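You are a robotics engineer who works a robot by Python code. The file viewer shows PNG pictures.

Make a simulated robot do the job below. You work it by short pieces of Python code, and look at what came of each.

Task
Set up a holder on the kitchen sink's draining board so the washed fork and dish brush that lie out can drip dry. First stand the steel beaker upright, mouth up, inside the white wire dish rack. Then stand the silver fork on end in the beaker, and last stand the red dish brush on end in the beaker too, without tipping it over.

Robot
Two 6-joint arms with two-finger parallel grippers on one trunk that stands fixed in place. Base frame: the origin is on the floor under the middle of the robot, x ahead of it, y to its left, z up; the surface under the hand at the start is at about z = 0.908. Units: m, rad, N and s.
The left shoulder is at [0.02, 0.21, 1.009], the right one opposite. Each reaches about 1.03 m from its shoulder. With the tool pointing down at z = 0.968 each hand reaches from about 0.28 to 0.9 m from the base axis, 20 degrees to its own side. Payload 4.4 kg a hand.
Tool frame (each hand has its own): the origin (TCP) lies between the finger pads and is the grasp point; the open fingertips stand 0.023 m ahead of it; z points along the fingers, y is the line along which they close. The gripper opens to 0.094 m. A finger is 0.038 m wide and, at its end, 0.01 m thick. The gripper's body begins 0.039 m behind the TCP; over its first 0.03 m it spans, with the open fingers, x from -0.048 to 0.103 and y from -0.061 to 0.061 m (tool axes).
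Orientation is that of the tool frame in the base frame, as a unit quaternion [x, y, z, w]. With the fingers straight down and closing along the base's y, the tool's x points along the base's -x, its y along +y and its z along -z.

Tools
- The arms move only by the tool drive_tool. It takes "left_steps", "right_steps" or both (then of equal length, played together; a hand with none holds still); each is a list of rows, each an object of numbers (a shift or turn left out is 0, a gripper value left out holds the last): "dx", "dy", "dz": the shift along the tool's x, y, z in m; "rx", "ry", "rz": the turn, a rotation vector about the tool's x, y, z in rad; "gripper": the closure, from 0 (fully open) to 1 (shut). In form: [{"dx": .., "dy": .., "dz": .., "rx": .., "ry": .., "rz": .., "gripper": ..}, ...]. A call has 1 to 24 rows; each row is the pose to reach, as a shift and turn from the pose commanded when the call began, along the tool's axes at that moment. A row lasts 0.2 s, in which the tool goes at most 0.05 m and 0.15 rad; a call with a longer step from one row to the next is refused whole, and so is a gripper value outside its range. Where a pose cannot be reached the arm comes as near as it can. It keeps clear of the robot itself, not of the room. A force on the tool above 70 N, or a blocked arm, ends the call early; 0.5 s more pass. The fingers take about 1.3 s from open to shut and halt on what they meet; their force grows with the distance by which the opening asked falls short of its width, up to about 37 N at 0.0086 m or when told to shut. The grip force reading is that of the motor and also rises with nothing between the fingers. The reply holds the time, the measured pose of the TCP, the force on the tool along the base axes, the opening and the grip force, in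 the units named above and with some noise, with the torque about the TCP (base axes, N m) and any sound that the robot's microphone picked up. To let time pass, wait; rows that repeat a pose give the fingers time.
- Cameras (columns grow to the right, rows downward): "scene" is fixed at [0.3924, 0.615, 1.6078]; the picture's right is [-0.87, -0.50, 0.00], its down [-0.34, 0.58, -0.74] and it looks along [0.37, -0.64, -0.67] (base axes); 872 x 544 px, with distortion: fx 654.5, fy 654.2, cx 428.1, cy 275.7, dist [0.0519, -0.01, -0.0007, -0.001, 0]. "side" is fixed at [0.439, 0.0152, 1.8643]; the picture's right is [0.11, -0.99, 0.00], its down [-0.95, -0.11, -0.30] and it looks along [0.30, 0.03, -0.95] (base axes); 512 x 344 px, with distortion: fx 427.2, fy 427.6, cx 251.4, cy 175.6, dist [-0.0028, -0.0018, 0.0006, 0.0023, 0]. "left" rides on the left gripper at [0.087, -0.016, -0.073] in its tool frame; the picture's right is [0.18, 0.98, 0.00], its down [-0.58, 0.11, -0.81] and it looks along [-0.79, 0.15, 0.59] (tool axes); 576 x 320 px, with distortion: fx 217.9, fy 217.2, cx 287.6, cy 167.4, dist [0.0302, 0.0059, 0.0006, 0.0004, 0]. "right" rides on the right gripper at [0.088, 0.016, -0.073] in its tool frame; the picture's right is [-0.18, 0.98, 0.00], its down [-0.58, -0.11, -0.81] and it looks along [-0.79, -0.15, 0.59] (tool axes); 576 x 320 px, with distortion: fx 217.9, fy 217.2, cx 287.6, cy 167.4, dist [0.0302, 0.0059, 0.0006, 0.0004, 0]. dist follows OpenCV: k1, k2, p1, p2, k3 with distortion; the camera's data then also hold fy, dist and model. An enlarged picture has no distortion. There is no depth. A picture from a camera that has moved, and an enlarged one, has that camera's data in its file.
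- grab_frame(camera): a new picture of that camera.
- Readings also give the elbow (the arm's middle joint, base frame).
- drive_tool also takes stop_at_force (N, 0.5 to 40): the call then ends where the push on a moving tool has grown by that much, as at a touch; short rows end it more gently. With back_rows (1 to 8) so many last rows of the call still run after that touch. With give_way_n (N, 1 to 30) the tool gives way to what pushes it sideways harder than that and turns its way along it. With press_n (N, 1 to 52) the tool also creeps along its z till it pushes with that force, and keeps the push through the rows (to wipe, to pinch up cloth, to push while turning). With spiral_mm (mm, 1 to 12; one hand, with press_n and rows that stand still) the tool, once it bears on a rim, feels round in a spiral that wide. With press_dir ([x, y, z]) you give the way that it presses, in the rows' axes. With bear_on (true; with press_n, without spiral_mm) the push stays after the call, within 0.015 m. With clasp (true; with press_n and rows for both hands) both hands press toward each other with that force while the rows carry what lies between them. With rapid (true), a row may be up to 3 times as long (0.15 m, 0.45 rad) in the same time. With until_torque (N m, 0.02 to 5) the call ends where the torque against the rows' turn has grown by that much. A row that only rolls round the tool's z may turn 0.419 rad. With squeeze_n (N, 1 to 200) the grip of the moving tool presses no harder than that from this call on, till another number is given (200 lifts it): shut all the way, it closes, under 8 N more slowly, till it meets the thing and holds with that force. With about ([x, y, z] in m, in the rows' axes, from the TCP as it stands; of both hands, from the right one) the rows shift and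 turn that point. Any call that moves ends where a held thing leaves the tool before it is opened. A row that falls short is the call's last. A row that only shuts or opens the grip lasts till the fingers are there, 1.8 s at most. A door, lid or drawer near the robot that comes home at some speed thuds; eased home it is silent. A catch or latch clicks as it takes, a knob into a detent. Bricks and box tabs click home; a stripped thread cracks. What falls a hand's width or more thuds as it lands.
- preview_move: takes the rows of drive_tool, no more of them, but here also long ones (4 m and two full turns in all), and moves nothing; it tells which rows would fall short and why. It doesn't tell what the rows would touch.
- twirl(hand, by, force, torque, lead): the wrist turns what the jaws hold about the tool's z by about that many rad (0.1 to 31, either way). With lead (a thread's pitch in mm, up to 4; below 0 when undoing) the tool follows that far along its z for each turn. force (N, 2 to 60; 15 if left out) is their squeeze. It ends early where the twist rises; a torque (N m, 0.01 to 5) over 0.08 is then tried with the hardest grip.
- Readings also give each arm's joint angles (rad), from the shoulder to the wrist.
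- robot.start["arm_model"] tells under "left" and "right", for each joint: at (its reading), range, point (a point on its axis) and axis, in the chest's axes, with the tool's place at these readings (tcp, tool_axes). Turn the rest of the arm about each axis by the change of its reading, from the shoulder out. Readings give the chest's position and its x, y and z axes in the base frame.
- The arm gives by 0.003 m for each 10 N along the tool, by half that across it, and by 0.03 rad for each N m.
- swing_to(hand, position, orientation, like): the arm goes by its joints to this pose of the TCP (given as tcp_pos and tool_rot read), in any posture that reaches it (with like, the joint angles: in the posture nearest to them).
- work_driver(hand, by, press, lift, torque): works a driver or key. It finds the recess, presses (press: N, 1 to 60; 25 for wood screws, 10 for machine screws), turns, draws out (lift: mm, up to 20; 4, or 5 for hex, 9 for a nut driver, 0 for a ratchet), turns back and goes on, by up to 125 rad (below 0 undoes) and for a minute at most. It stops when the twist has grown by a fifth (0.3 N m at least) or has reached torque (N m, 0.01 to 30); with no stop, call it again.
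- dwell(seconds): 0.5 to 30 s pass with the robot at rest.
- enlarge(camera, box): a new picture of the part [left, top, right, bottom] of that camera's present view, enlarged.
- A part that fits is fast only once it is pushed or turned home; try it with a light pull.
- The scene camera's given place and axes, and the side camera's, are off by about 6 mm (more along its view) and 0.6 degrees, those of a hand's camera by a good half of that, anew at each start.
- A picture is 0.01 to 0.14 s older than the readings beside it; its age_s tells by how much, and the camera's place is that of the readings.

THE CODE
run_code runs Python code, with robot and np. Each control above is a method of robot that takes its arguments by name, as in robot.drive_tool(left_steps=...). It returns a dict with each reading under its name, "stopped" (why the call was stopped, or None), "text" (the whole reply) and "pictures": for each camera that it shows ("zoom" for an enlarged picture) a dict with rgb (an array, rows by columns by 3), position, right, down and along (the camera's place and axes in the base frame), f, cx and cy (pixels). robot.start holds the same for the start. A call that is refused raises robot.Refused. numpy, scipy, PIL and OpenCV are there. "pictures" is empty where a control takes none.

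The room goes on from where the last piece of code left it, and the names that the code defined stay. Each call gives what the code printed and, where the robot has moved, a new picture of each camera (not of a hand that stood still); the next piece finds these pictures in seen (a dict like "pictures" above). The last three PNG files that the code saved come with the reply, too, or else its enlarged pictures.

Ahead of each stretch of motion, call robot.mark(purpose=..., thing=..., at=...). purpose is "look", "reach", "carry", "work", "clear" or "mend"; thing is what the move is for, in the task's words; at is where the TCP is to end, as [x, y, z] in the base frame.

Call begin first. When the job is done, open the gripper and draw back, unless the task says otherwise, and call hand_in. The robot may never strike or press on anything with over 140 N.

Request:
begin()

```text
The code runs in /workdir/runs/start0.
time_s: 0.0
left_tcp_pos: [0.4958, 0.189, 1.2179]
left_tool_rot: [0.001, 1.0, -0.001, 0.001]
left_ft_force: [0.2, 0.7, 0.5]
left_ft_torque: [-0.06, -0.01, 0.01]
left_width: 0.0941
left_grasp_force: 0.1
left_joint angles: [-0.443, 0.194, 0.0, 1.801, -0.325, 1.312, 0.552]
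left_elbow: [0.1406, 0.3121, 1.4531]
right_tcp_pos: [0.554, -0.1876, 1.2164]
right_tool_rot: [0.0, 1.0, 0.0, 0.0]
right_ft_force: [-0.3, 0.1, -0.1]
right_ft_torque: [-0.01, 0.01, 0.04]
right_width: 0.0939
right_grasp_force: 0.0
right_joint angles: [-0.396, 0.316, 0.0, 1.637, -0.33, 1.34, 0.497]
right_elbow: [0.1894, -0.2902, 1.4377]
chest position: [-0.0006, -0.0, 1.0098]
chest axes: [[1.0, 0.0, 0.0], [0.0, 1.0, 0.0], [0.0, 0.0, 1.0]]
at 0 s; pictures: scene, right, left, side
```

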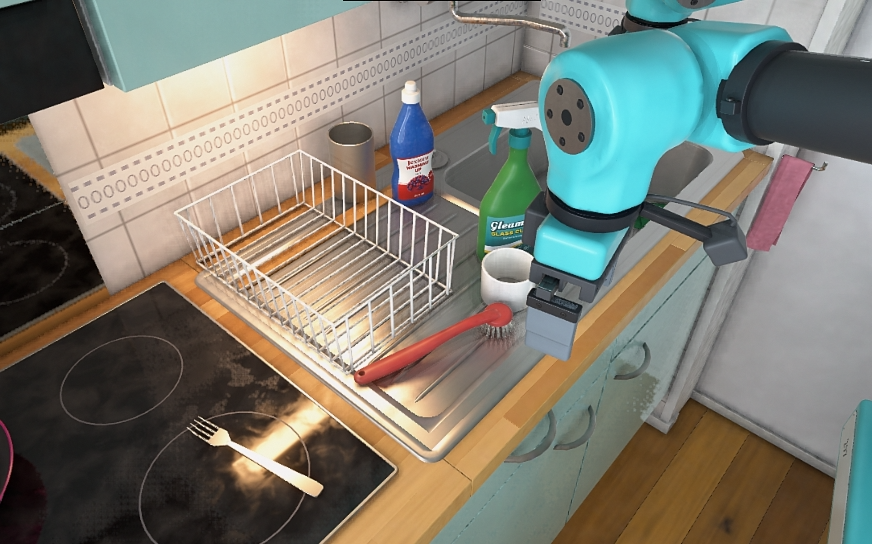

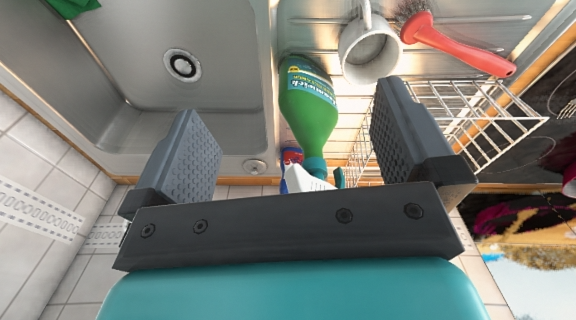

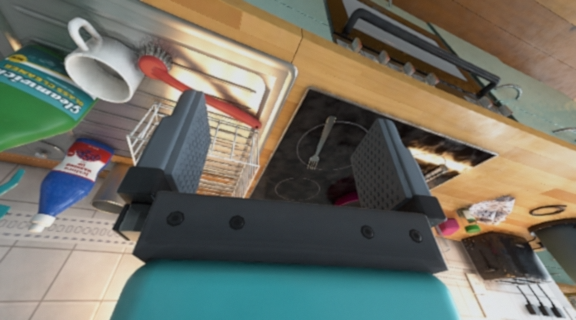

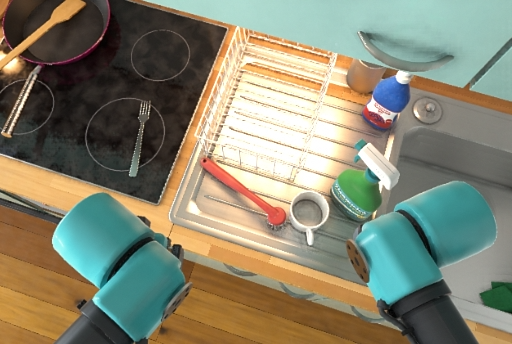

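```python
import numpy as np, cv2
from PIL import Image
print(robot.start.keys())
for k,v in robot.start['pictures'].items():
    print(k,{a:(b if a!='rgb' else b.shape) for a,b in v.items()})
print(robot.start['arm_model'])
r=robot.enlarge(camera='scene',box=[280,70,460,230])
print(r['text'])
Z1=r['pictures']['zoom']
print({a:(b if a!='rgb' else b.shape) for a,b in Z1.items()})
r=robot.enlarge(camera='side',box=[320,30,440,140])
Z2=r['pictures']['zoom']
```

```text
dict_keys(['stopped', 'text', 'time_s', 'left_tcp_pos', 'left_tool_rot', 'left_ft_force', 'left_ft_torque', 'left_width', 'left_grasp_force', 'left_joint angles', 'left_elbow', 'right_tcp_pos', 'right_tool_rot', 'right_ft_force', 'right_ft_torque', 'right_width', 'right_grasp_force', 'right_joint angles', 'right_elbow', 'chest position', 'chest axes', 'pictures', 'arm_model'])
scene {'position': array([0.3924, 0.615 , 1.6078]), 'right': array([-0.8653, -0.5013,  0.    ]), 'down': array([-0.3354,  0.5789, -0.7432]), 'along': array([ 0.3726, -0.643 , -0.6691]), 'f': 654.5, 'cx': 428.1, 'cy': 275.7, 'fy': 654.2, 'dist': array([ 0.0519, -0.01  , -0.0007, -0.001 ,  0.    ]), 'model': 'radial', 'age_s': 0.131, 'rgb': (544, 872, 3)}
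right {'position': array([ 0.4674, -0.1721,  1.286 ]), 'right': array([1.837e-01, 9.830e-01, 8.000e-04]), 'down': array([ 0.5813, -0.1093,  0.8063]), 'along': array([ 0.7926, -0.1476, -0.5916]), 'f': 217.9, 'cx': 287.6, 'cy': 167.4, 'fy': 217.2, 'dist': array([0.0302, 0.0059, 0.0006, 0.0004, 0.    ]), 'model': 'radial', 'age_s': 0.116, 'rgb': (320, 576, 3)}
left {'position': array([0.4091, 0.1722, 1.2912]), 'right': array([-0.1851,  0.9827, -0.0015]), 'down': array([0.5805, 0.1105, 0.8067]), 'along': array([ 0.7929,  0.1484, -0.5909]), 'f': 217.9, 'cx': 287.6, 'cy': 167.4, 'fy': 217.2, 'dist': array([0.0302, 0.0059, 0.0006, 0.0004, 0.    ]), 'model': 'radial', 'age_s': 0.117, 'rgb': (320, 576, 3)}
side {'position': array([0.439 , 0.0152, 1.8643]), 'right': array([ 0.1129, -0.9936,  0.    ]), 'down': array([-0.9465, -0.1076, -0.3043]), 'along': array([ 0.3024,  0.0344, -0.9526]), 'f': 427.2, 'cx': 251.4, 'cy': 175.6, 'fy': 427.6, 'dist': array([-0.0028, -0.0018,  0.0006,  0.0023,  0.    ]), 'model': 'radial', 'age_s': 0.122, 'rgb': (344, 512, 3)}
{'left': {'at': [-0.44331, 0.1946, 0.0, 1.80066, -0.32463, 1.31319, 0.55187], 'range': [[-2.25147, 2.25147], [-1.46608, 2.05949], [0.0, 0.0], [0.03491, 2.56563], [-2.86234, 2.86234], [-2.00713, 2.00713], [-3.00197, 3.00197]], 'point': [[0.02, 0.1484, -0.1677], [0.02, 0.2096, 0.0], [0.0445, 0.2459, 0.1333], [0.138, 0.3116, 0.4427], [0.2508, 0.2573, 0.4504], [0.4953, 0.1894, 0.3866], [0.4953, 0.1892, 0.3166]], 'axis': [[0.0, 0.3429, 0.9394], [0.429, 0.8486, -0.3098], [0.0, 0.0, 0.0], [0.429, 0.8486, -0.3098], [-0.8232, 0.5084, 0.2528], [0.5252, 0.851, -0.0011], [-0.0011, 0.002, 1.0]], 'slides': [False, False, False, False, False, False, False], 'tcp': [0.4955, 0.189, 0.2096], 'tool_axes': [[-1.0, 0.0011, -0.0011], [0.0011, 1.0, -0.002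], [0.0011, -0.002, -1.0]]}, 'right': {'at': [-0.39619, 0.31573, 0.0, 1.63764, -0.33074, 1.34076, 0.4969], 'range': [[-2.25147, 2.25147], [-1.46608, 2.05949], [0.0, 0.0], [0.03491, 2.56563], [-2.86234, 2.86234], [-2.00713, 2.00713], [-3.00197, 3.00197]], 'point': [[0.02, -0.1484, -0.1677], [0.02, -0.2096, 0.0], [0.0602, -0.2396, 0.131], [0.1899, -0.2909, 0.43], [0.3055, -0.2434, 0.4407], [0.5547, -0.1885, 0.3833], [0.5547, -0.1885, 0.3133]], 'axis': [[0.0, 0.3429, -0.9394], [-0.3859, 0.8666, 0.3163], [0.0, 0.0, 0.0], [-0.3859, 0.8666, 0.3163], [0.8559, 0.4643, -0.2279], [-0.4768, 0.879, 0.0002], [0.0, 0.0002, -1.0]], 'slides': [False, False, False, False, False, False, False], 'tcp': [0.5547, -0.1885, 0.2063], 'tool_axes': [[-1.0, -0.0001, 0.0], [-0.0001, 1.0, 0.0002], [0.0, 0.0002, -1.0]]}}
3.43 times; it has an f, cx and cy of its own
{'position': array([0.3924, 0.615 , 1.6078]), 'right': array([-0.8653, -0.5013,  0.    ]), 'down': array([-0.3354,  0.5789, -0.7432]), 'along': array([ 0.3726, -0.643 , -0.6691]), 'f': 2242.0, 'cx': 634.0, 'cy': 700.8, 'age_s': 0.131, 'rgb': (545, 872, 3)}
at 0 s; pictures: 002_zoom.png, 003_zoom.png
```

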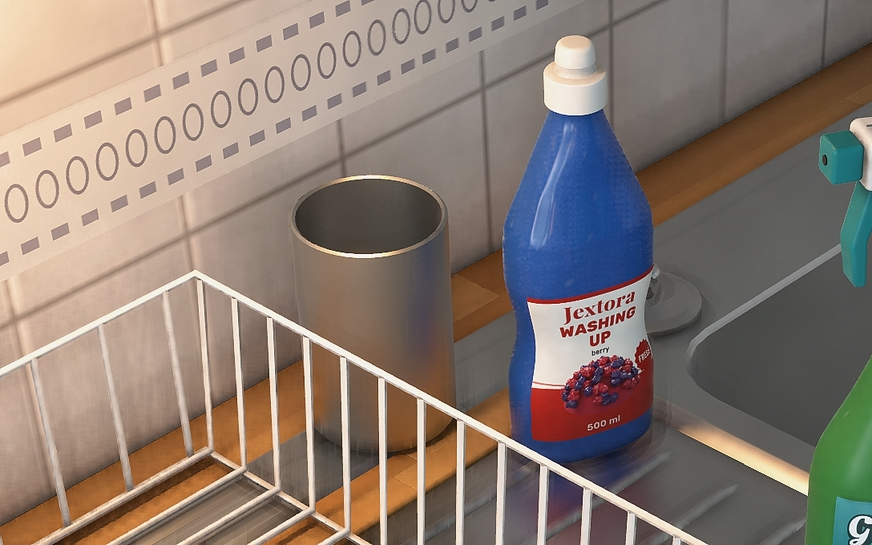

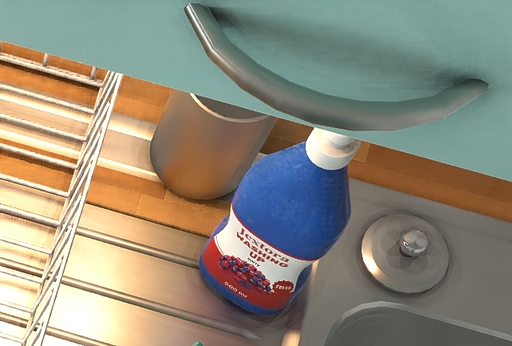

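```python
S0=robot.start['pictures']
def ray(P,u,v):
    if 'dist' in P and P.get('dist') is not None:
        K=np.array([[P['f'],0,P['cx']],[0,P.get('fy',P['f']),P['cy']],[0,0,1]])
        x,y=cv2.undistortPoints(np.array([[[u,v]]],float),K,np.array(P['dist']))[0,0]
    else:
        x=(u-P['cx'])/P['f']; y=(v-P['cy'])/P.get('fy',P['f'])
    d=x*np.array(P['right'])+y*np.array(P['down'])+np.array(P['along'])
    return np.array(P['position']),d/np.linalg.norm(d)
def onz(P,u,v,z):
    o,d=ray(P,u,v); return o+d*(z-o[2])/d[2]
def tri(*obs):
    A=np.zeros((3,3));b=np.zeros(3);rs=[]
    for P,u,v in obs:
        o,d=ray(P,u,v);M=np.eye(3)-np.outer(d,d);A+=M;b+=M@o;rs.append((o,M))
    p=np.linalg.solve(A,b)
    return p,[round(float(np.linalg.norm(M@(p-o))),4) for o,M in rs]
def proj(P,X):
    X=np.atleast_2d(np.array(X,float))-np.array(P['position'])
    c=np.stack([X@P['right'],X@P['down'],X@P['along']],1)
    K=np.array([[P['f'],0,P['cx']],[0,P.get('fy',P['f']),P['cy']],[0,0,1]])
    D=np.array(P['dist']) if P.get('dist') is not None else np.zeros(5)
    return cv2.projectPoints(c,np.zeros(3),np.zeros(3),K,D)[0][:,0]
np.set_printoptions(precision=4,suppress=True)
def zoom(cam,box):
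    return robot.enlarge(camera=cam,box=box)['pictures']['zoom']
Z3=zoom('scene',[160,130,480,400])
Z4=zoom('side',[180,10,360,200])
Z5=zoom('scene',[170,400,340,510])
```

```text
at 0 s; pictures: 004_zoom.png, 005_zoom.png, 006_zoom.png
```

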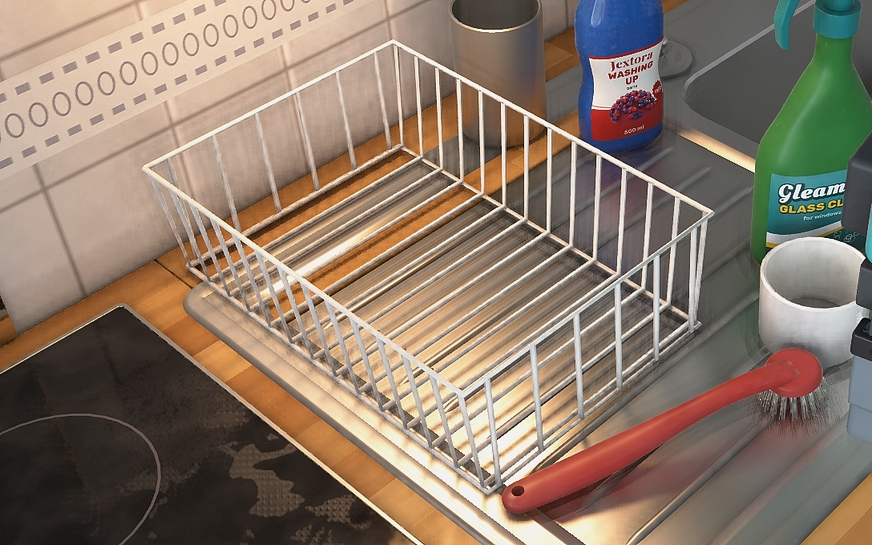

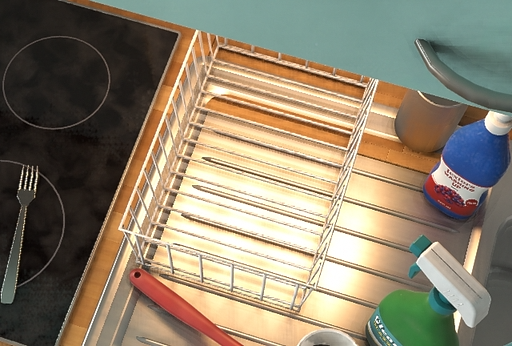

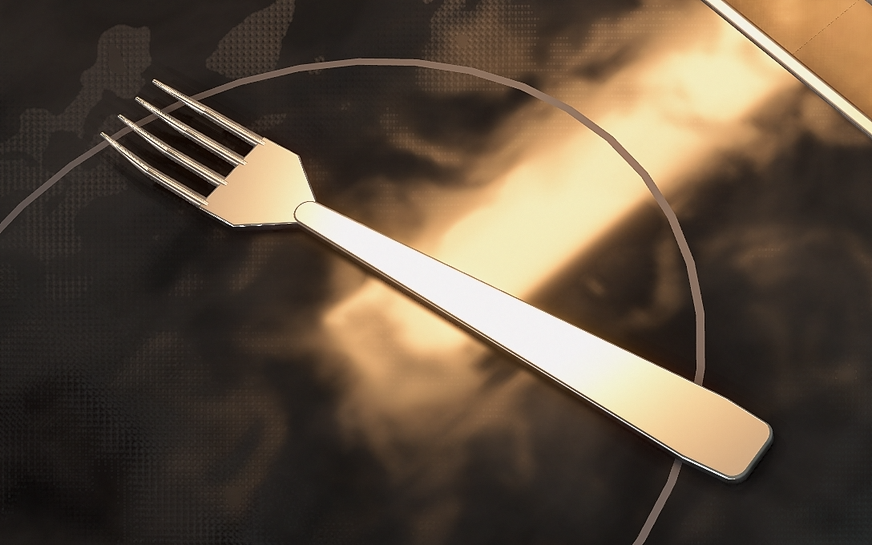

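```python
Z6=zoom('scene',[340,240,560,410])
Z7=zoom('side',[190,140,340,250])
Z8=zoom('side',[90,90,200,190])
```

```text
at 0 s; pictures: 007_zoom.png, 008_zoom.png, 009_zoom.png
```

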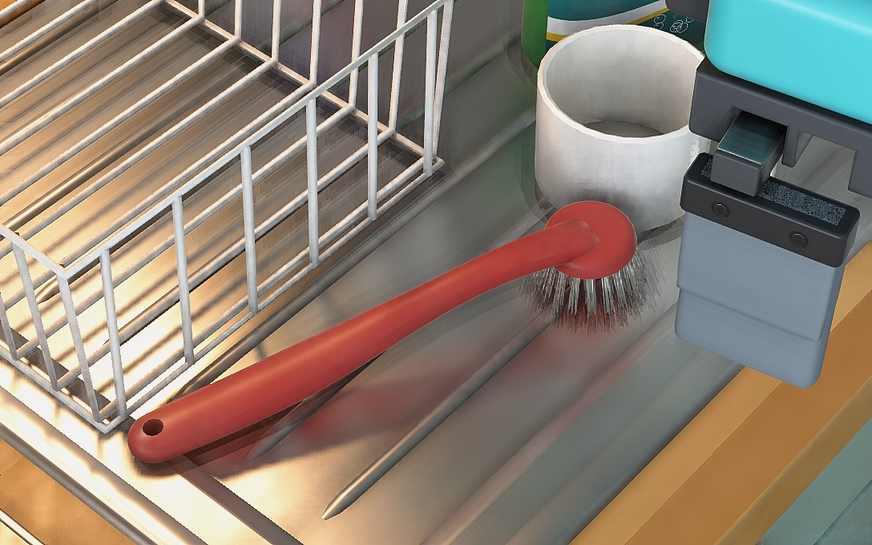

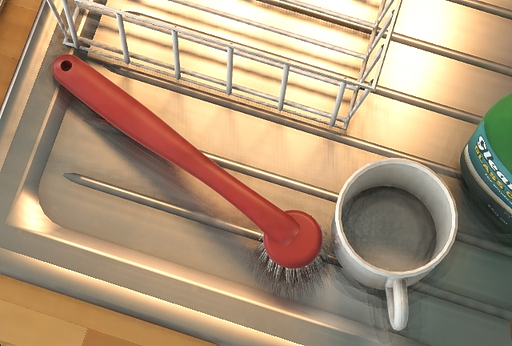

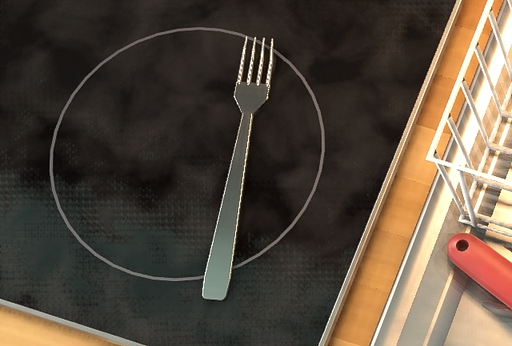

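```python
sc,sd,lf,rt=S0['scene'],S0['side'],S0['left'],S0['right']
print('brush hole',tri((Z6,152.5,427),(Z7,66,65.5)))
print('brush head',tri((Z6,592,238),(Z7,293,238)))
print('fork end',tri((Z5,757,455),(Z8,213,299)))
print('tine r',tri((Z5,153,80),(Z8,272,38)))
print('tine l',tri((Z5,101,133),(Z8,245,37)))
print('fork neck',tri((Z5,303,211),(Z8,247,113)))
print('rack NL top',tri((Z3,463,393),(Z4,122,229)))
print('rack NR top',tri((Z3,712,212),(Z7,368,87)))
print('rack NL bot',tri((Z3,488,490),(Z7,75,47)))
print('rack NR bot',tri((Z3,699,327),(Z7,346,127)))
print('hob near',tri((sc,397,469),(sd,158,203)))
print('hob far',tri((Z3,124,304),(Z4,181,31)))
print('bottle cap',tri((Z1,575,42),(Z2,345,125)))
print('mug',tri((Z6,628,80),(Z7,396,217)))
for n,(u,v) in dict(FL=(146,168),FR=(393,42),NL=(463,393),NR=(712,212)).items():
    print(n,onz(Z3,u,v,1.01))
for n,(u,v) in dict(FL=(190,266),FR=(402,147),NL=(488,490),NR=(699,327)).items():
    print(n,onz(Z3,u,v,0.915))
Z9=zoom('scene',[0,0,436,272])
Z10=zoom('side',[256,0,512,172])
Z11=zoom('left',[0,90,240,260])
```

```text
brush hole (array([0.7622, 0.1633, 0.9118]), [0.003, 0.003])
brush head (array([ 0.6449, -0.0185,  0.9269]), [0.0043, 0.0043])
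fork end (array([0.7074, 0.3284, 0.9024]), [0.0029, 0.0029])
tine r (array([0.9057, 0.3232, 0.9076]), [0.0024, 0.0024])
tine l (array([0.9041, 0.3425, 0.9087]), [0.0021, 0.0021])
fork neck (array([0.8475, 0.3316, 0.9025]), [0.0025, 0.0025])
rack NL top (array([0.7866, 0.1755, 1.0047]), [0.002, 0.002])
rack NR top (array([ 0.7347, -0.0556,  1.0125]), [0.0036, 0.0036])
rack NL bot (array([0.7864, 0.162 , 0.8946]), [0.0004, 0.0004])
rack NR bot (array([ 0.7404, -0.0511,  0.8993]), [0.0042, 0.0042])
hob near (array([0.6489, 0.2572, 0.8998]), [0.0053, 0.0053])
hob far (array([1.1461, 0.1558, 0.9016]), [0.0039, 0.0039])
bottle cap (array([ 0.9225, -0.2401,  1.1267]), [0.0021, 0.0021])
mug (array([ 0.6603, -0.0859,  0.9642]), [0.0032, 0.0032])
FL [1.1267 0.1093 1.01  ]
FR [ 1.0784 -0.1269  1.01  ]
NL [0.7808 0.1796 1.01  ]
NR [ 0.732  -0.0578  1.01  ]
FL [1.115 0.106 0.915]
FR [ 1.0692 -0.1082  0.915 ]
NL [0.7747 0.1749 0.915 ]
NR [ 0.7283 -0.0359  0.915 ]
at 0 s; pictures: 010_zoom.png, 011_zoom.png, 012_zoom.png
```

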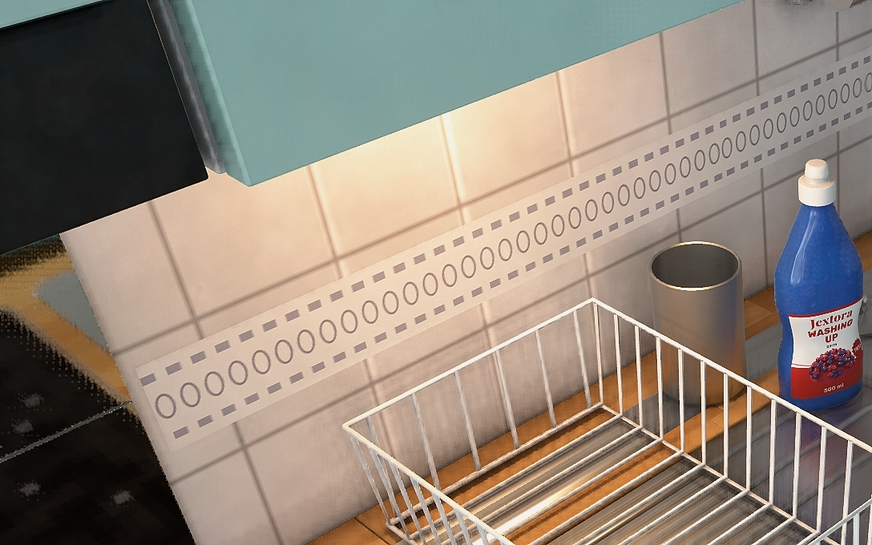

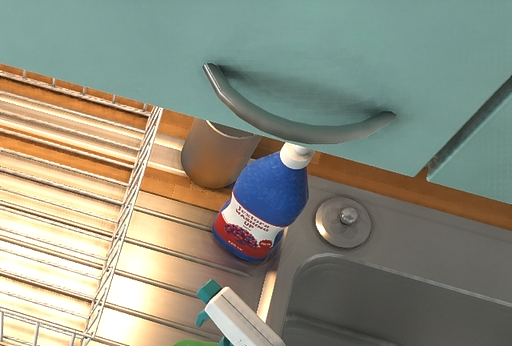

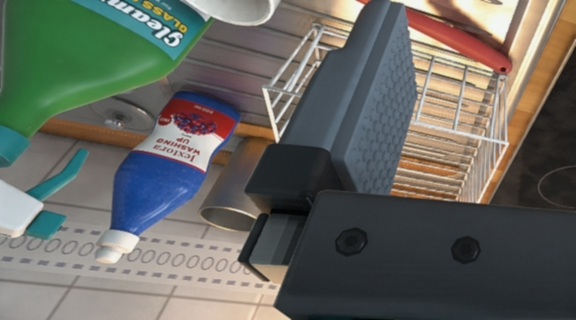

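```python
Z12=zoom('left',[110,30,290,200])
Z13=zoom('left',[240,70,400,210])
Z14=zoom('right',[380,0,570,180])
```

```text
at 0 s; pictures: 013_zoom.png, 014_zoom.png, 015_zoom.png
```

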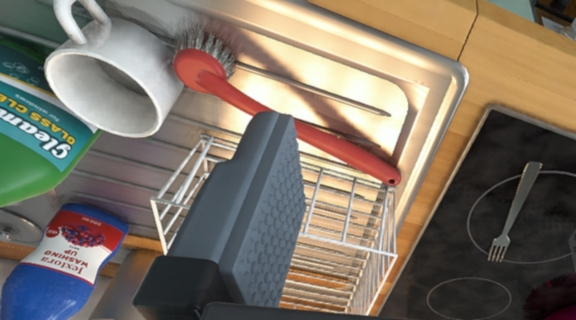

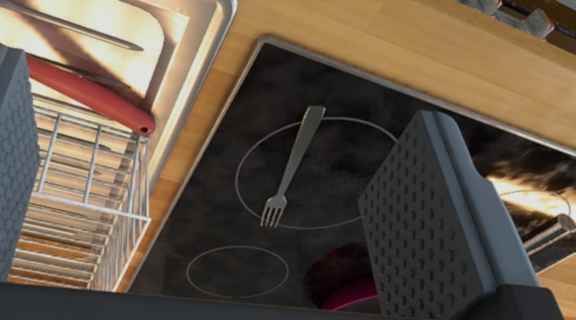

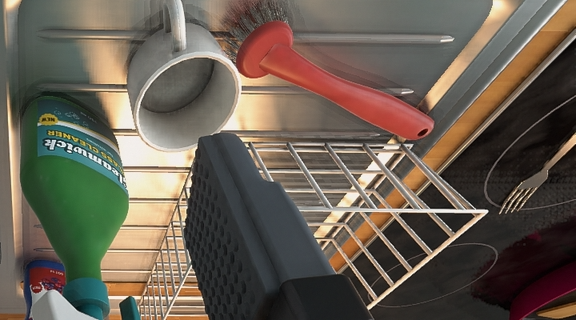

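```python
from scipy.spatial.transform import Rotation as R
from scipy.optimize import least_squares
camof={}
for n,c in dict(Z1='scene',Z2='side',Z3='scene',Z4='side',Z5='scene',Z6='scene',Z7='side',Z8='side',Z9='scene',Z10='side',Z11='left',Z12='left',Z13='left',Z14='right',sc='scene',sd='side',lf='left',rt='right').items():
    globals()[n]['cam']=c
OBS={
'hole':[(Z6,152.5,427),(Z7,66,65.5),(Z12,392,180),(Z13,143.5,129.5),(Z14,423,132.5)],
'NLt':[(Z6,64,272),(Z8,430,157),(Z12,396,256),(Z13,149,219),(Z14,486,211)],
'NRt':[(Z3,712,212),(Z7,368,87),(Z12,152,200),(Z11,264,87)],
'FLt':[(Z3,146,168),(Z14,369,307)],
'hobn':[(sc,397,469),(sd,158,203),(Z13,264,37)],
'hobf':[(Z3,124,304),(Z4,181,31)],
'forkend':[(Z5,757,455),(Z8,213,299),(Z13,317,107)],
'rib':[(Z6,324,517),(Z7,64,175),(Z12,391,114),(Z13,144,49),(Z14,454,39)],
'cap':[(Z1,575,42),(Z11,107,260)],
'tr':[(Z5,153,80),(Z8,272,38),(Z13,261,225),(Z14,499,213)],
'tl':[(Z5,101,133),(Z8,245,37),(Z13,276,227),(Z14,520,211)],
'NRb':[(Z6,442,165),(Z7,346,127),(Z12,203,136)],
}
cams=['scene','side','left','right']
def adj(P,c):
    Q=dict(P); Rm=R.from_rotvec(c[3:]).as_matrix()
    Q['position']=np.array(P['position'])+c[:3]
    for k in('right','down','along'):Q[k]=Rm@np.array(P[k])
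    return Q
names=list(OBS)
X0=np.array([tri(*OBS[n])[0] for n in names])
def res(x):
    C=x[:24].reshape(4,6);X=x[24:].reshape(-1,3);r=[]
    for i,n in enumerate(names):
        for P,u,v in OBS[n]:
            Q=adj(P,C[cams.index(P['cam'])])
            s=P['f']/S0[P['cam']]['f']
            r+=list((proj(Q,X[i])[0]-[u,v])/(0.35*s+0.7))
    for i in range(4):
        k=1 if i<2 else 0.55
        r+=list(C[i,:3]/(0.005*k))+list(C[i,3:]/(0.007*k))
    return np.array(r)
sol=least_squares(res,np.r_[np.zeros(24),X0.ravel()],loss='soft_l1')
CC=dict(zip(cams,sol.x[:24].reshape(4,6)))
print(CC)
for n,a,b in zip(names,X0,sol.x[24:].reshape(-1,3)):print(n,a,b)
print(np.round(sol.fun,1))
```

```text
{'scene': array([ 0.0027, -0.0041, -0.0019,  0.0031, -0.0022,  0.0055]), 'side': array([ 0.0004,  0.0016,  0.0007,  0.0043,  0.0032, -0.0001]), 'left': array([-0.0036,  0.0024, -0.001 , -0.0004,  0.0013, -0.0002]), 'right': array([ 0.0016, -0.0015,  0.0014, -0.0003, -0.0022, -0.0013])}
hole [0.7592 0.166  0.9212] [0.7612 0.1686 0.9177]
NLt [0.7823 0.1802 1.015 ] [0.7846 0.183  1.0122]
NRt [ 0.7344 -0.0524  1.0176] [ 0.7351 -0.0505  1.0145]
FLt [1.0071 0.1762 1.0328] [1.0457 0.1705 1.0787]
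hobn [0.6486 0.2586 0.905 ] [0.6459 0.2618 0.9074]
hobf [1.1461 0.1558 0.9016] [1.1425 0.1616 0.9053]
forkend [0.7068 0.3289 0.9107] [0.7054 0.3323 0.9114]
rib [0.6804 0.1581 0.9024] [0.6817 0.1607 0.8993]
cap [ 0.9094 -0.2206  1.1348] [ 0.9241 -0.2318  1.1267]
tr [0.9002 0.3244 0.9166] [0.9024 0.3275 0.9147]
tl [0.8981 0.3435 0.9188] [0.9003 0.3468 0.9169]
NRb [ 0.7394 -0.0467  0.9094] [ 0.7395 -0.0436  0.9063]
[ 0.  -0.1  0.2 -0.3 -0.2  0.5  0.4 -0.5  0.1 -0.3  0.3  0.1 -0.7 -0.3
 -0.1 -0.2  0.   0.3 -0.3  0.   0.6 -0.4  0.7  0.1  0.6 -0.3  0.6  0.5
  0.1  0.6 -0.2 64.1 -0.1  0.3 -0.1  1.7 -0.4  0.5 -0.4 -0.2  0.2  1.
 -0.2 -0.3  0.1  0.1  0.5 -0.9  0.5  0.5  0.  -0.4  0.1  0.3 -0.4 -0.2
  0.1  0.6 -0.3  0.6 -0.6  0.5 -0.1 -0.1  0.2  0.  -0.  -0.1  0.1 -0.4
  0.  -0.1 -0.2 -0.2  0.  -0.  -0.1 -0.6 -0.4 -0.5 -0.5  0.  -0.2 -2.2
  0.5 -0.8 -0.4  0.4 -0.3  0.8  0.1  0.3  0.1  0.6  0.5 -0.  -1.3  0.9
 -0.4 -0.1  0.3 -0.1  0.6 -0.5  0.5 -0.1 -0.6 -0.3]
at 0 s; pictures: none, as the robot has not moved
```

```python
del OBS['FLt']
names=list(OBS)
X0=np.array([tri(*OBS[n])[0] for n in names])
sol=least_squares(res,np.r_[np.zeros(24),X0.ravel()],loss='soft_l1')
CC=dict(zip(cams,sol.x[:24].reshape(4,6)))
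print(CC)
PT=dict(zip(names,sol.x[24:].reshape(-1,3)))
for n in PT:print(n,PT[n])
def A(P,cam=None): 
    return adj(P,CC[cam or P['cam']])
z1,z2,z3,z4,z5,z6,z7,z8,z9,z10,z11,z12,z13,z14=[A(globals()['Z%d'%i]) for i in range(1,15)]
for n,(u,v) in dict(FL=(146,168),FR=(393,42),NL=(463,393),NR=(712,212)).items():
    print(n,onz(z3,u,v,1.013))
for n,(u,v) in dict(FL=(190,266),FR=(402,147),NL=(488,490),NR=(699,327)).items():
    print(n,onz(z3,u,v,0.906))
# beaker rim in z1
rim=[(293,217),(370,176),(447,212),(372,256),(320,187),(425,186),(430,241),(312,243)]
for z in (1.0,1.02,1.04,1.06):
    p=np.array([onz(z1,u,v,z)[:2] for u,v in rim])
    f=least_squares(lambda c:np.linalg.norm(p-c[:2],axis=1)-c[2],[*p.mean(0),0.04])
    c=f.x
    print(z,c,proj(z1,[c[0],c[1],0.906]),proj(z2,[c[0],c[1],0.906]),proj(z11,[c[0],c[1],z]))
Z15=zoom('left',[80,160,150,225]);Z15['cam']='left'
Z16=zoom('side',[335,45,405,105]);Z16['cam']='side'
Z17=zoom('scene',[305,110,415,225]);Z17['cam']='scene'
```

```text
{'scene': array([ 0.0015, -0.0042, -0.0012,  0.0024, -0.0029,  0.0054]), 'side': array([-0.0002,  0.001 ,  0.0012,  0.0039,  0.0029, -0.0005]), 'left': array([-0.0043,  0.0017, -0.0004, -0.0012,  0.0009, -0.0006]), 'right': array([ 0.0028, -0.0008,  0.0004, -0.0002, -0.001 , -0.0016])}
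hole [0.7607 0.1675 0.9183]
NLt [0.7842 0.1818 1.0127]
NRt [ 0.7345 -0.0516  1.0154]
hobn [0.6455 0.2608 0.9078]
hobf [1.1424 0.1604 0.9062]
forkend [0.7051 0.3312 0.9116]
rib [0.6813 0.1596 0.8999]
cap [ 0.9237 -0.2332  1.1277]
tr [0.9022 0.3264 0.915 ]
tl [0.9002 0.3457 0.9171]
NRb [ 0.739  -0.0447  0.9073]
FL [1.1287 0.1131 1.013 ]
FR [ 1.0812 -0.1212  1.013 ]
NL [0.7838 0.1818 1.013 ]
NR [ 0.7362 -0.0535  1.013 ]
FL [1.1304 0.101  0.906 ]
FR [ 1.0846 -0.1155  0.906 ]
NL [0.785  0.1694 0.906 ]
NR [ 0.7389 -0.0435  0.906 ]
1.0 [ 1.0532 -0.2314  0.0416] [[384.408  363.9775]] [[245.8918 129.1599]] [[221.379  209.9755]]
1.02 [ 1.0314 -0.2037  0.0402] [[387.7017 399.4638]] [[210.6612 149.3795]] [[228.6488 217.1342]]
1.04 [ 1.0097 -0.1759  0.0388] [[391.1373 436.4797]] [[175.074  169.8037]] [[236.5488 224.9133]]
1.06 [ 0.988  -0.1481  0.0374] [[394.7244 475.1266]] [[139.1247 190.4357]] [[245.1645 233.3972]]
at 0 s; pictures: 016_zoom.png, 017_zoom.png, 018_zoom.png
```

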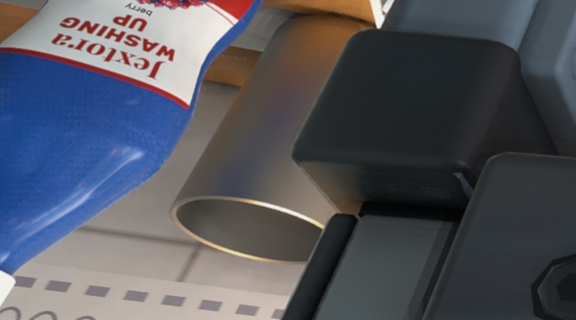

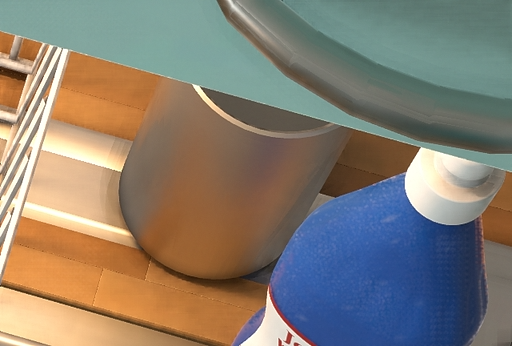

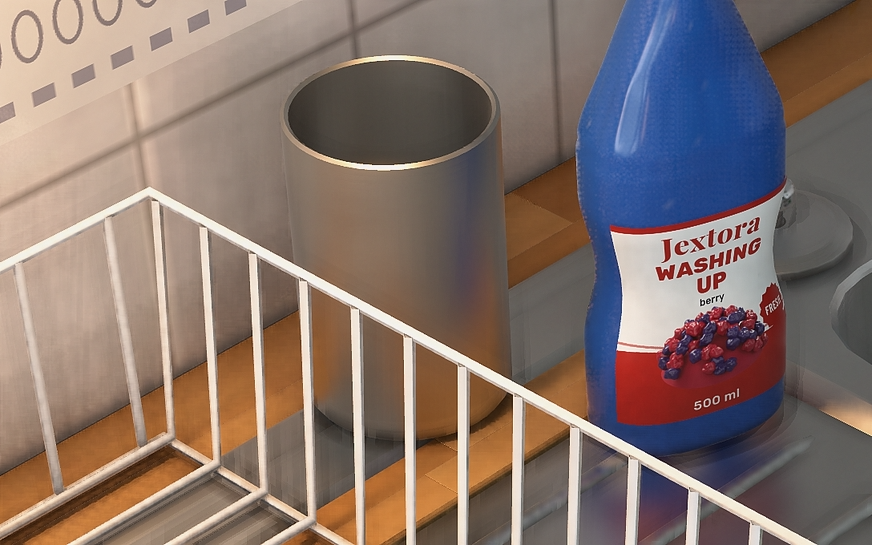

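```python
z15,z16,z17=A(Z15),A(Z16),A(Z17)
def circ_res(c,obs):
    return [np.linalg.norm(onz(P,u,v,c[2])[:2]-c[:2])-c[3] for P,u,v in obs]
rimobs=[(z17,281,117),(z17,390,55),(z17,501,110),(z17,392,170),(z17,310,153),(z17,475,150),(z15,171,212),(z15,240,196),(z15,300,212),(z15,200,245),(z15,270,262),(z16,193,86),(z16,230,122),(z16,285,138),(z16,340,127)]
f=least_squares(circ_res,[1.02,-0.19,1.03,0.04],args=(rimobs,));print('rim',f.x,f.fun)
baseobs=[(z16,119,195),(z16,150,260),(z16,210,281),(z17,316,405),(z17,400,441),(z17,480,420)]
f2=least_squares(circ_res,[1.02,-0.19,0.91,0.04],args=(baseobs,));print('base',f2.x,f2.fun)
# cupboard lower front edge: plane intersection from scene and side
def plane(P,a,b):
    o,d1=ray(P,*a);_,d2=ray(P,*b);n=np.cross(d1,d2);return n/np.linalg.norm(n),o
n1,o1=plane(z9,(250,185),(740,3)); n2,o2=plane(z10,(0,65),(420,178))
def hit(P,uv,n,o):
    p,d=ray(P,*uv);return p+d*((o-p)@n)/(d@n)
for uv in[(250,185),(500,91),(740,3)]:print('cup edge',hit(z9,uv,n2,o2))
for uv in[(0,65),(200,118),(420,178)]:print('cup edge',hit(z10,uv,n1,o1))
# wall foot
for uv in[(310,543),(470,452),(770,290)]:print('wall foot',onz(z9,*uv,0.905))
# bottle
print('blue base',onz(z2,250,275,0.905),onz(z1,583,430,0.905))
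# spray bottle
SC,SD,LF,RT=A(sc),A(sd),A(lf),A(rt)
print('spray nozzle',tri((SC,486,116),(SD,360,145)))
print('spray back',tri((SD,397,180),(RT,286,168)))
print('spray base',onz(SD,352,200,0.905))
print('mug',tri((z6,628,80),(z7,396,217)))
print('brush head',tri((z6,592,238),(z7,293,238),(z14,265,49),(z12,200,70)))
```

```text
rim [ 1.0232 -0.1934  1.0276  0.0422] [-0.0012 -0.0009 -0.0028 -0.0003 -0.0016  0.0003 -0.0034  0.0027  0.0021
  0.0041  0.0007 -0.0011  0.0002  0.0007  0.0006]
base [ 1.025  -0.1943  0.9085  0.0413] [-0.0013  0.0014  0.0007  0.0003  0.001  -0.0021]
cup edge [0.8566 0.3054 1.3591]
cup edge [0.8327 0.1827 1.3583]
cup edge [0.8041 0.0293 1.3556]
cup edge [0.8088 0.0539 1.3559]
cup edge [ 0.783  -0.0869  1.3537]
cup edge [ 0.7538 -0.2355  1.3523]
wall foot [1.1699 0.1491 0.905 ]
wall foot [ 1.1411 -0.0047  0.905 ]
wall foot [ 1.0626 -0.36    0.905 ]
blue base [ 0.9239 -0.238   0.905 ] [ 0.9244 -0.2338  0.905 ]
spray nozzle (array([ 0.7404, -0.1395,  1.1611]), [0.0025, 0.0025])
spray back (array([ 0.6939, -0.2174,  1.1206]), [0.0005, 0.0005])
spray base [ 0.7077 -0.1832  0.905 ]
mug (array([ 0.6607, -0.0805,  0.968 ]), [0.001, 0.001])
brush head (array([ 0.6451, -0.014 ,  0.9303]), [0.0005, 0.0009, 0.0012, 0.0004])
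at 0 s; pictures: none, as the robot has not moved
```

```python
def zoomA(cam,box):
    P=zoom(cam,box);P['cam']=cam;return A(P)
z18=zoomA('scene',[480,0,872,380])
z19=zoomA('side',[310,120,512,344])
z20=zoomA('scene',[440,85,600,285])
```

```text
at 0 s; pictures: 019_zoom.png, 020_zoom.png, 021_zoom.png
```

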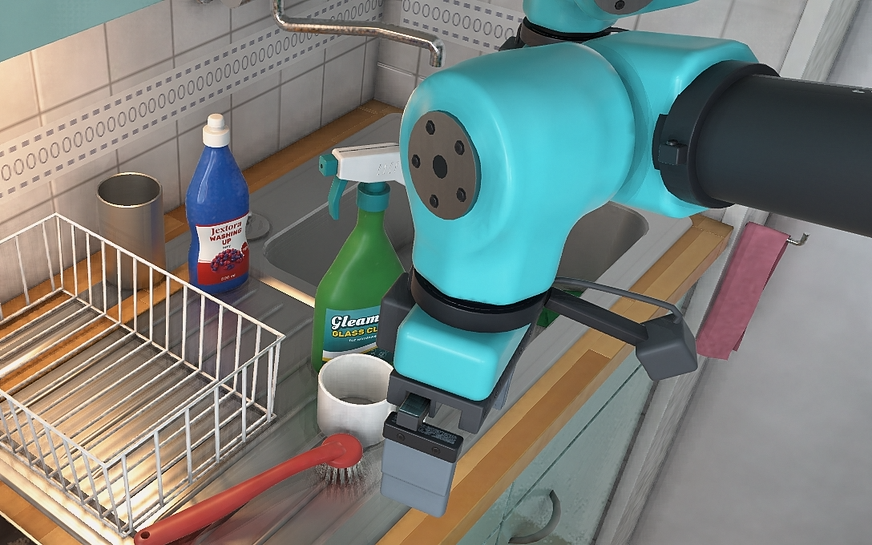

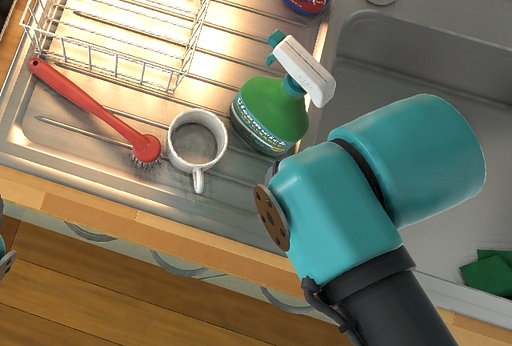

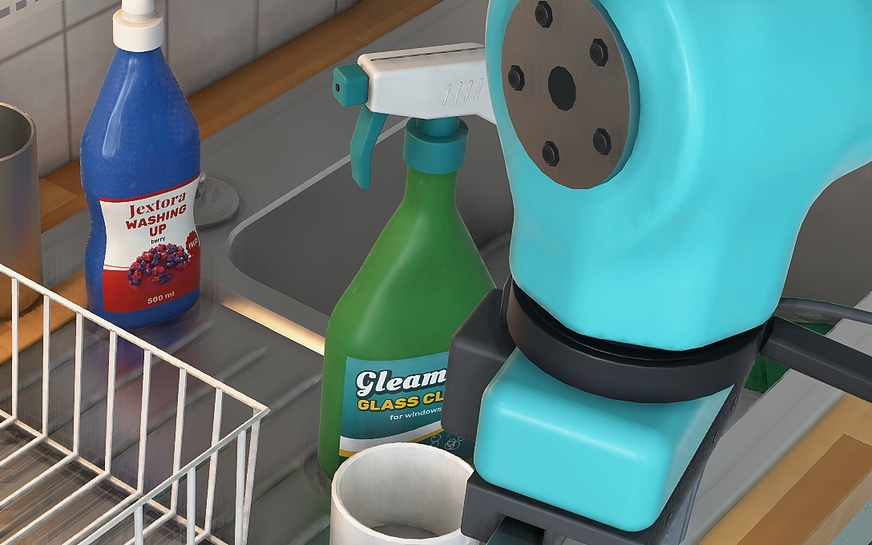

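```python
z21=zoomA('side',[320,130,420,230])
z22=zoomA('right',[240,40,380,200])
z23=zoomA('left',[0,30,150,240])
```

```text
at 0 s; pictures: 022_zoom.png, 023_zoom.png, 024_zoom.png
```

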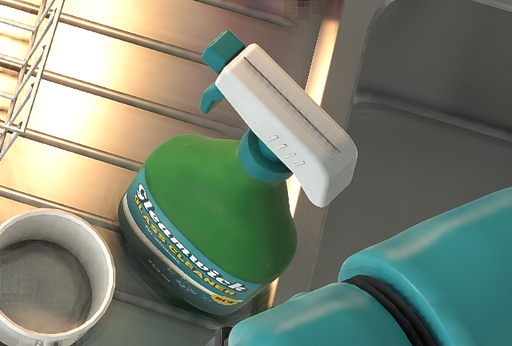

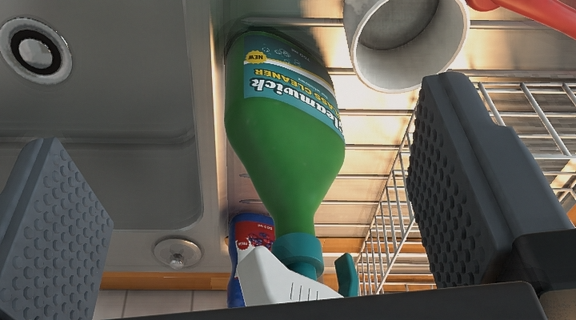

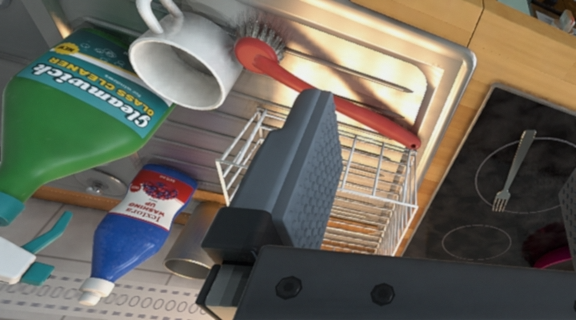

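```python
AM=robot.start['arm_model']; CH=np.array(robot.start['chest position'])
def fk(side,q,full=False):
    m=AM[side];T=np.eye(4);Ts=[]
    for i in range(7):
        ax=np.array(m['axis'][i],float);p=np.array(m['point'][i])+CH
        J=np.eye(4)
        if np.linalg.norm(ax)>0:
            ax/=np.linalg.norm(ax)
            Rm=cv2.Rodrigues(ax*(q[i]-m['at'][i]))[0];J[:3,:3]=Rm;J[:3,3]=p-Rm@p
        T=T@J;Ts.append(T)
    p=T[:3,:3]@(np.array(m['tcp'])+CH)+T[:3,3]
    Rt=T[:3,:3]@np.array(m['tool_axes']).T
    if full:
        pts=[Ts[i][:3,:3]@(np.array(m['point'][i])+CH)+Ts[i][:3,3] for i in range(7)]
        axs=[Ts[i][:3,:3]@np.array(m['axis'][i]) for i in range(7)]
        return p,Rt,pts,axs
    return p,Rt
IDX=[0,1,3,4,5,6]
def ik(side,p,Rt,q0):
    m=AM[side];lo=np.array([m['range'][i][0] for i in IDX]);hi=np.array([m['range'][i][1] for i in IDX])
    def mk(x):
        q=np.zeros(7);q[IDX]=x;return q
    def r(x):
        a,B=fk(side,mk(x));return np.r_[a-p,0.3*cv2.Rodrigues(B@Rt.T)[0].ravel()]
    s=least_squares(r,np.clip(np.array(q0)[IDX],lo+1e-4,hi-1e-4),bounds=(lo,hi),max_nfev=60)
    return mk(s.x),np.linalg.norm(s.fun)
def ori(yaw,pitch,roll=0):
    # tool z at azimuth yaw, pitch below horizontal (deg); roll 0: camera under / toward the robot
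    y,t=np.radians([yaw,pitch])
    z=np.array([np.cos(t)*np.cos(y),np.cos(t)*np.sin(y),-np.sin(t)]);Y=np.array([-np.sin(y),np.cos(y),0]);X=np.cross(Y,z)
    return np.stack([X,Y,z],1)@R.from_euler('z',roll,degrees=True).as_matrix()
qL0=np.array(robot.start['left_joint angles']);qR0=np.array(robot.start['right_joint angles'])
print(fk('right',qR0),fk('left',qL0))
BK=np.array([1.024,-0.194])
for pitch in(15,25,30,35,40,45):
  for yaw in(-40,-30,-20,-10,0,10):
    Rt=ori(yaw,pitch);d=Rt[:,2].copy();d[2]=0;d/=np.linalg.norm(d)
    p=np.r_[BK,1.015]-0.010*d
    out=[]
    for q0 in([-0.3,1.2,0,0.5,-0.3,0.5,0.3],[-0.3,1.2,0,0.5,-1.5,0.5,1.5],[-0.3,1.2,0,0.5,1.3,0.5,-1.5],[-0.3,1.2,0,0.5,2.5,-0.5,-2.5]):
        q,e=ik('right',p,Rt,q0);out.append((round(e,4),np.round(q[IDX],2)))
    print(pitch,yaw,out[0],'| best',min(out,key=lambda o:o[0]))
```

```text
(array([ 0.5544, -0.1884,  1.2161]), array([[-1.    ,  0.0005,  0.0006],
       [ 0.0005,  1.    ,  0.0013],
       [-0.0006,  0.0013, -1.    ]])) (array([0.495 , 0.1892, 1.2195]), array([[-1.    ,  0.0007,  0.0024],
       [ 0.0007,  1.    , -0.0024],
       [-0.0024, -0.0024, -1.    ]]))
15 -40 (np.float64(0.0195), array([-0.14,  1.48,  0.37, -1.77,  0.88,  1.65])) | best (np.float64(0.0195), array([-0.14,  1.48,  0.37, -1.77,  0.88,  1.65]))
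15 -30 (np.float64(0.0), array([-0.12,  1.47,  0.37, -1.77,  0.71,  1.6 ])) | best (np.float64(0.0), array([-0.12,  1.47,  0.37, -1.77,  0.71,  1.6 ]))
15 -20 (np.float64(0.0), array([-0.07,  1.29,  0.73, -2.1 ,  0.56,  1.91])) | best (np.float64(0.0), array([-0.07,  1.29,  0.73, -2.1 ,  0.56,  1.91]))
15 -10 (np.float64(0.0), array([-0.01,  1.23,  0.8 , -2.35,  0.37,  2.09])) | best (np.float64(0.0), array([-0.01,  1.23,  0.8 , -2.35,  0.37,  2.09]))
15 0 (np.float64(0.0175), array([-0.1 ,  1.55,  0.03, -0.68,  0.31,  0.35])) | best (np.float64(0.0), array([ 0.04,  1.22,  0.73, -2.8 ,  0.14,  2.45]))
15 10 (np.float64(0.0033), array([-0.08,  1.24,  0.62, -0.1 ,  0.02, -0.25])) | best (np.float64(0.0033), array([-0.08,  1.24,  0.62, -0.1 ,  0.02, -0.25]))
25 -40 (np.float64(0.0273), array([-0.16,  1.45,  0.38, -1.53,  0.89,  1.49])) | best (np.float64(0.0273), array([-0.16,  1.45,  0.38, -1.53,  0.89,  1.49]))
25 -30 (np.float64(0.0096), array([-0.15,  1.44,  0.38, -1.48,  0.74,  1.37])) | best (np.float64(0.0096), array([-0.15,  1.44,  0.38, -1.48,  0.74,  1.37]))
25 -20 (np.float64(0.0), array([-0.14,  1.51,  0.18, -1.23,  0.63,  1.01])) | best (np.float64(0.0), array([-0.14,  1.51,  0.18, -1.23,  0.63,  1.01]))
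25 -10 (np.float64(0.0), array([-0.07,  1.25,  0.75, -1.69,  0.37,  1.47])) | best (np.float64(0.0), array([-0.07,  1.25,  0.75, -1.69,  0.37,  1.47]))
25 0 (np.float64(0.0), array([-0.04,  1.21,  0.79, -1.68,  0.18,  1.37])) | best (np.float64(0.0), array([-0.04,  1.21,  0.79, -1.68,  0.18,  1.37]))
25 10 (np.float64(0.0), array([-0.1 ,  1.27,  0.52, -0.33,  0.26, -0.03])) | best (np.float64(0.0), array([-0.1 ,  1.27,  0.52, -0.33,  0.26, -0.03]))
30 -40 (np.float64(0.0328), array([-0.17,  1.43,  0.38, -1.42,  0.9 ,  1.41])) | best (np.float64(0.0328), array([-0.17,  1.43,  0.38, -1.42,  0.9 ,  1.41]))
30 -30 (np.float64(0.0162), array([-0.16,  1.42,  0.38, -1.35,  0.77,  1.27])) | best (np.float64(0.0162), array([-0.16,  1.42,  0.38, -1.35,  0.77,  1.27]))
30 -20 (np.float64(0.0036), array([-0.14,  1.4 ,  0.39, -1.23,  0.63,  1.08])) | best (np.float64(0.0036), array([-0.14,  1.4 ,  0.39, -1.23,  0.63,  1.08]))
30 -10 (np.float64(0.0), array([-0.11,  1.3 ,  0.6 , -1.24,  0.45,  1.03])) | best (np.float64(0.0), array([-0.11,  1.3 ,  0.6 , -1.24,  0.45,  1.03]))
30 0 (np.float64(0.0), array([-0.11,  1.27,  0.6 , -0.92,  0.34,  0.63])) | best (np.float64(0.0), array([-0.11,  1.27,  0.6 , -0.92,  0.34,  0.63]))
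30 10 (np.float64(0.0018), array([-0.11,  1.37,  0.25, -0.25,  0.51, -0.12])) | best (np.float64(0.0018), array([-0.11,  1.37,  0.25, -0.25,  0.51, -0.12]))
35 -40 (np.float64(0.0392), array([-0.18,  1.42,  0.38, -1.3 ,  0.92,  1.33])) | best (np.float64(0.0392), array([-0.18,  1.42,  0.38, -1.3 ,  0.92,  1.33]))
35 -30 (np.float64(0.0239), array([-0.17,  1.4 ,  0.38, -1.23,  0.8 ,  1.17])) | best (np.float64(0.0239), array([-0.17,  1.4 ,  0.38, -1.23,  0.8 ,  1.17]))
35 -20 (np.float64(0.0125), array([-0.15,  1.39,  0.38, -1.1 ,  0.69,  0.96])) | best (np.float64(0.0125), array([-0.15,  1.39,  0.38, -1.1 ,  0.69,  0.96]))
35 -10 (np.float64(0.006), array([-0.14,  1.37,  0.37, -0.9 ,  0.59,  0.68])) | best (np.float64(0.006), array([-0.14,  1.37,  0.37, -0.9 ,  0.59,  0.68]))
35 0 (np.float64(0.0055), array([-0.13,  1.36,  0.33, -0.6 ,  0.56,  0.31])) | best (np.float64(0.0055), array([-0.13,  1.36,  0.33, -0.6 ,  0.56,  0.31]))
35 10 (np.float64(0.0104), array([-0.11,  1.36,  0.26, -0.28,  0.59, -0.09])) | best (np.float64(0.0104), array([-0.11,  1.36,  0.26, -0.28,  0.59, -0.09]))
40 -40 (np.float64(0.0464), array([-0.18,  1.4 ,  0.38, -1.2 ,  0.94,  1.26])) | best (np.float64(0.0464), array([-0.18,  1.4 ,  0.38, -1.2 ,  0.94,  1.26]))
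40 -30 (np.float64(0.0324), array([-0.17,  1.39,  0.38, -1.11,  0.84,  1.09])) | best (np.float64(0.0324), array([-0.17,  1.39,  0.38, -1.11,  0.84,  1.09]))
40 -20 (np.float64(0.0222), array([-0.16,  1.38,  0.37, -0.99,  0.74,  0.87])) | best (np.float64(0.0222), array([-0.16,  1.38,  0.37, -0.99,  0.74,  0.87]))
40 -10 (np.float64(0.0165), array([-0.15,  1.36,  0.35, -0.8 ,  0.67,  0.6 ])) | best (np.float64(0.0165), array([-0.15,  1.36,  0.35, -0.8 ,  0.67,  0.6 ]))
40 0 (np.float64(0.0158), array([-0.14,  1.35,  0.32, -0.56,  0.65,  0.27])) | best (np.float64(0.0158), array([-0.14,  1.35,  0.32, -0.56,  0.65,  0.27]))
40 10 (np.float64(0.02), array([-0.12,  1.35,  0.26, -0.3 ,  0.67, -0.07])) | best (np.float64(0.02), array([-0.12,  1.35,  0.26, -0.3 ,  0.67, -0.07]))
45 -40 (np.float64(0.0543), array([-0.19,  1.39,  0.37, -1.1 ,  0.97,  1.19])) | best (np.float64(0.0543), array([-0.19,  1.39,  0.37, -1.1 ,  0.97,  1.19]))
45 -30 (np.float64(0.0417), array([-0.18,  1.38,  0.37, -1.01,  0.88,  1.01])) | best (np.float64(0.0417), array([-0.18,  1.38,  0.37, -1.01,  0.88,  1.01]))
45 -20 (np.float64(0.0325), array([-0.17,  1.37,  0.36, -0.89,  0.81,  0.79])) | best (np.float64(0.0325), array([-0.17,  1.37,  0.36, -0.89,  0.81,  0.79]))
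45 -10 (np.float64(0.0274), array([-0.15,  1.36,  0.34, -0.73,  0.75,  0.54])) | best (np.float64(0.0274), array([-0.15,  1.36,  0.34, -0.73,  0.75,  0.54]))
45 0 (np.float64(0.0267), array([-0.14,  1.35,  0.31, -0.53,  0.73,  0.24])) | best (np.float64(0.0267), array([-0.14,  1.35,  0.31, -0.53,  0.73,  0.24]))
45 10 (np.float64(0.0303), array([-0.12,  1.34,  0.26, -0.32,  0.75, -0.05])) | best (np.float64(0.0303), array([-0.12,  1.34,  0.26, -0.32,  0.75, -0.05]))
at 0 s; pictures: none, as the robot has not moved
```

```python
def cyl(p0,p1,r,n=16,m=5):
    p0=np.array(p0,float);p1=np.array(p1,float);d=p1-p0;L=np.linalg.norm(d);d/=L
    u=np.cross(d,[0.3,0.5,0.81]);u/=np.linalg.norm(u);v=np.cross(d,u)
    t=np.linspace(0,2*np.pi,n,endpoint=False)
    ring=r*(np.outer(np.cos(t),u)+np.outer(np.sin(t),v))
    return np.concatenate([p0+d*L*s+ring for s in np.linspace(0,1,m)])
def box(x,y,z,n=4):
    g=np.stack(np.meshgrid(np.linspace(*x,n),np.linspace(*y,n),np.linspace(*z,n)),-1).reshape(-1,3)
    k=(np.isin(g[:,0],x)|np.isin(g[:,1],y)|np.isin(g[:,2],z));return g[k]
def grip_pts(side,w=0.094):
    s=1 if side=='right' else -1
    G={}
    G['fing']=np.r_[box((-0.019,0.019),(w/2,w/2+0.010),(-0.0,0.023)),box((-0.019,0.019),(-w/2-0.010,-w/2),(-0.0,0.023)),
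              box((-0.020,0.020),(w/2,w/2+0.014),(-0.039,0.0)),box((-0.020,0.020),(-w/2-0.014,-w/2),(-0.039,0.0))]
    G['body']=np.r_[box((-0.028,0.028),(-0.061,0.061),(-0.095,-0.039),6),box((-0.048,-0.028),(-0.03,0.03),(-0.1,-0.055))]
    G['cam']=np.r_[box((0.078,0.108),(s*0.016-0.016,s*0.016+0.016),(-0.095,-0.063),3),cyl((0.04,0.0,-0.105),(0.09,s*0.016,-0.085),0.012,6,4)]
    G['flange']=cyl((0,0,-0.095),(0,0,-0.177),0.045,16,4)
    return G
def arm_pts(side,q,w=0.094):
    p,Rt,pts,axs=fk(side,q,True)
    G={k:v@Rt.T+p for k,v in grip_pts(side,w).items()}
    W=pts[5];a6=axs[5];a5=axs[4]
    F=pts[4]+a5*((W-pts[4])@a5); off=(F-W)/np.linalg.norm(F-W)
    G['wrist']=cyl(W-0.052*off,W+0.04*off,0.047)
    G['block']=np.r_[cyl(F-0.03*off,F+0.035*off,0.042),cyl(F,F-0.08*a5,0.042,16,3)]
    G['fore']=cyl(F-0.08*a5,pts[4]-0.05*a5,0.036,16,10)
    G['upper']=cyl(pts[1],pts[3],0.06,12,10)
    return G
def overlay(P,pts,name,col=(255,0,0),img=None):
    im=P['rgb'].copy() if img is None else img
    for u,v in proj(P,pts):
        if abs(u)<5000 and abs(v)<5000: cv2.circle(im,(int(round(u)),int(round(v))),1,col,-1)
    if name:Image.fromarray(im).save(name)
    return im
overlay(z18,np.concatenate(list(arm_pts('left',qL0).values())),'o1.png')
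overlay(z19,np.concatenate(list(arm_pts('right',qR0).values())),'o2.png');
z24=zoomA('side',[30,170,230,344])
overlay(z24,np.concatenate(list(arm_pts('left',qL0).values())),'o3.png');
```

```text
at 0 s; pictures: o1.png, o2.png, o3.png
```

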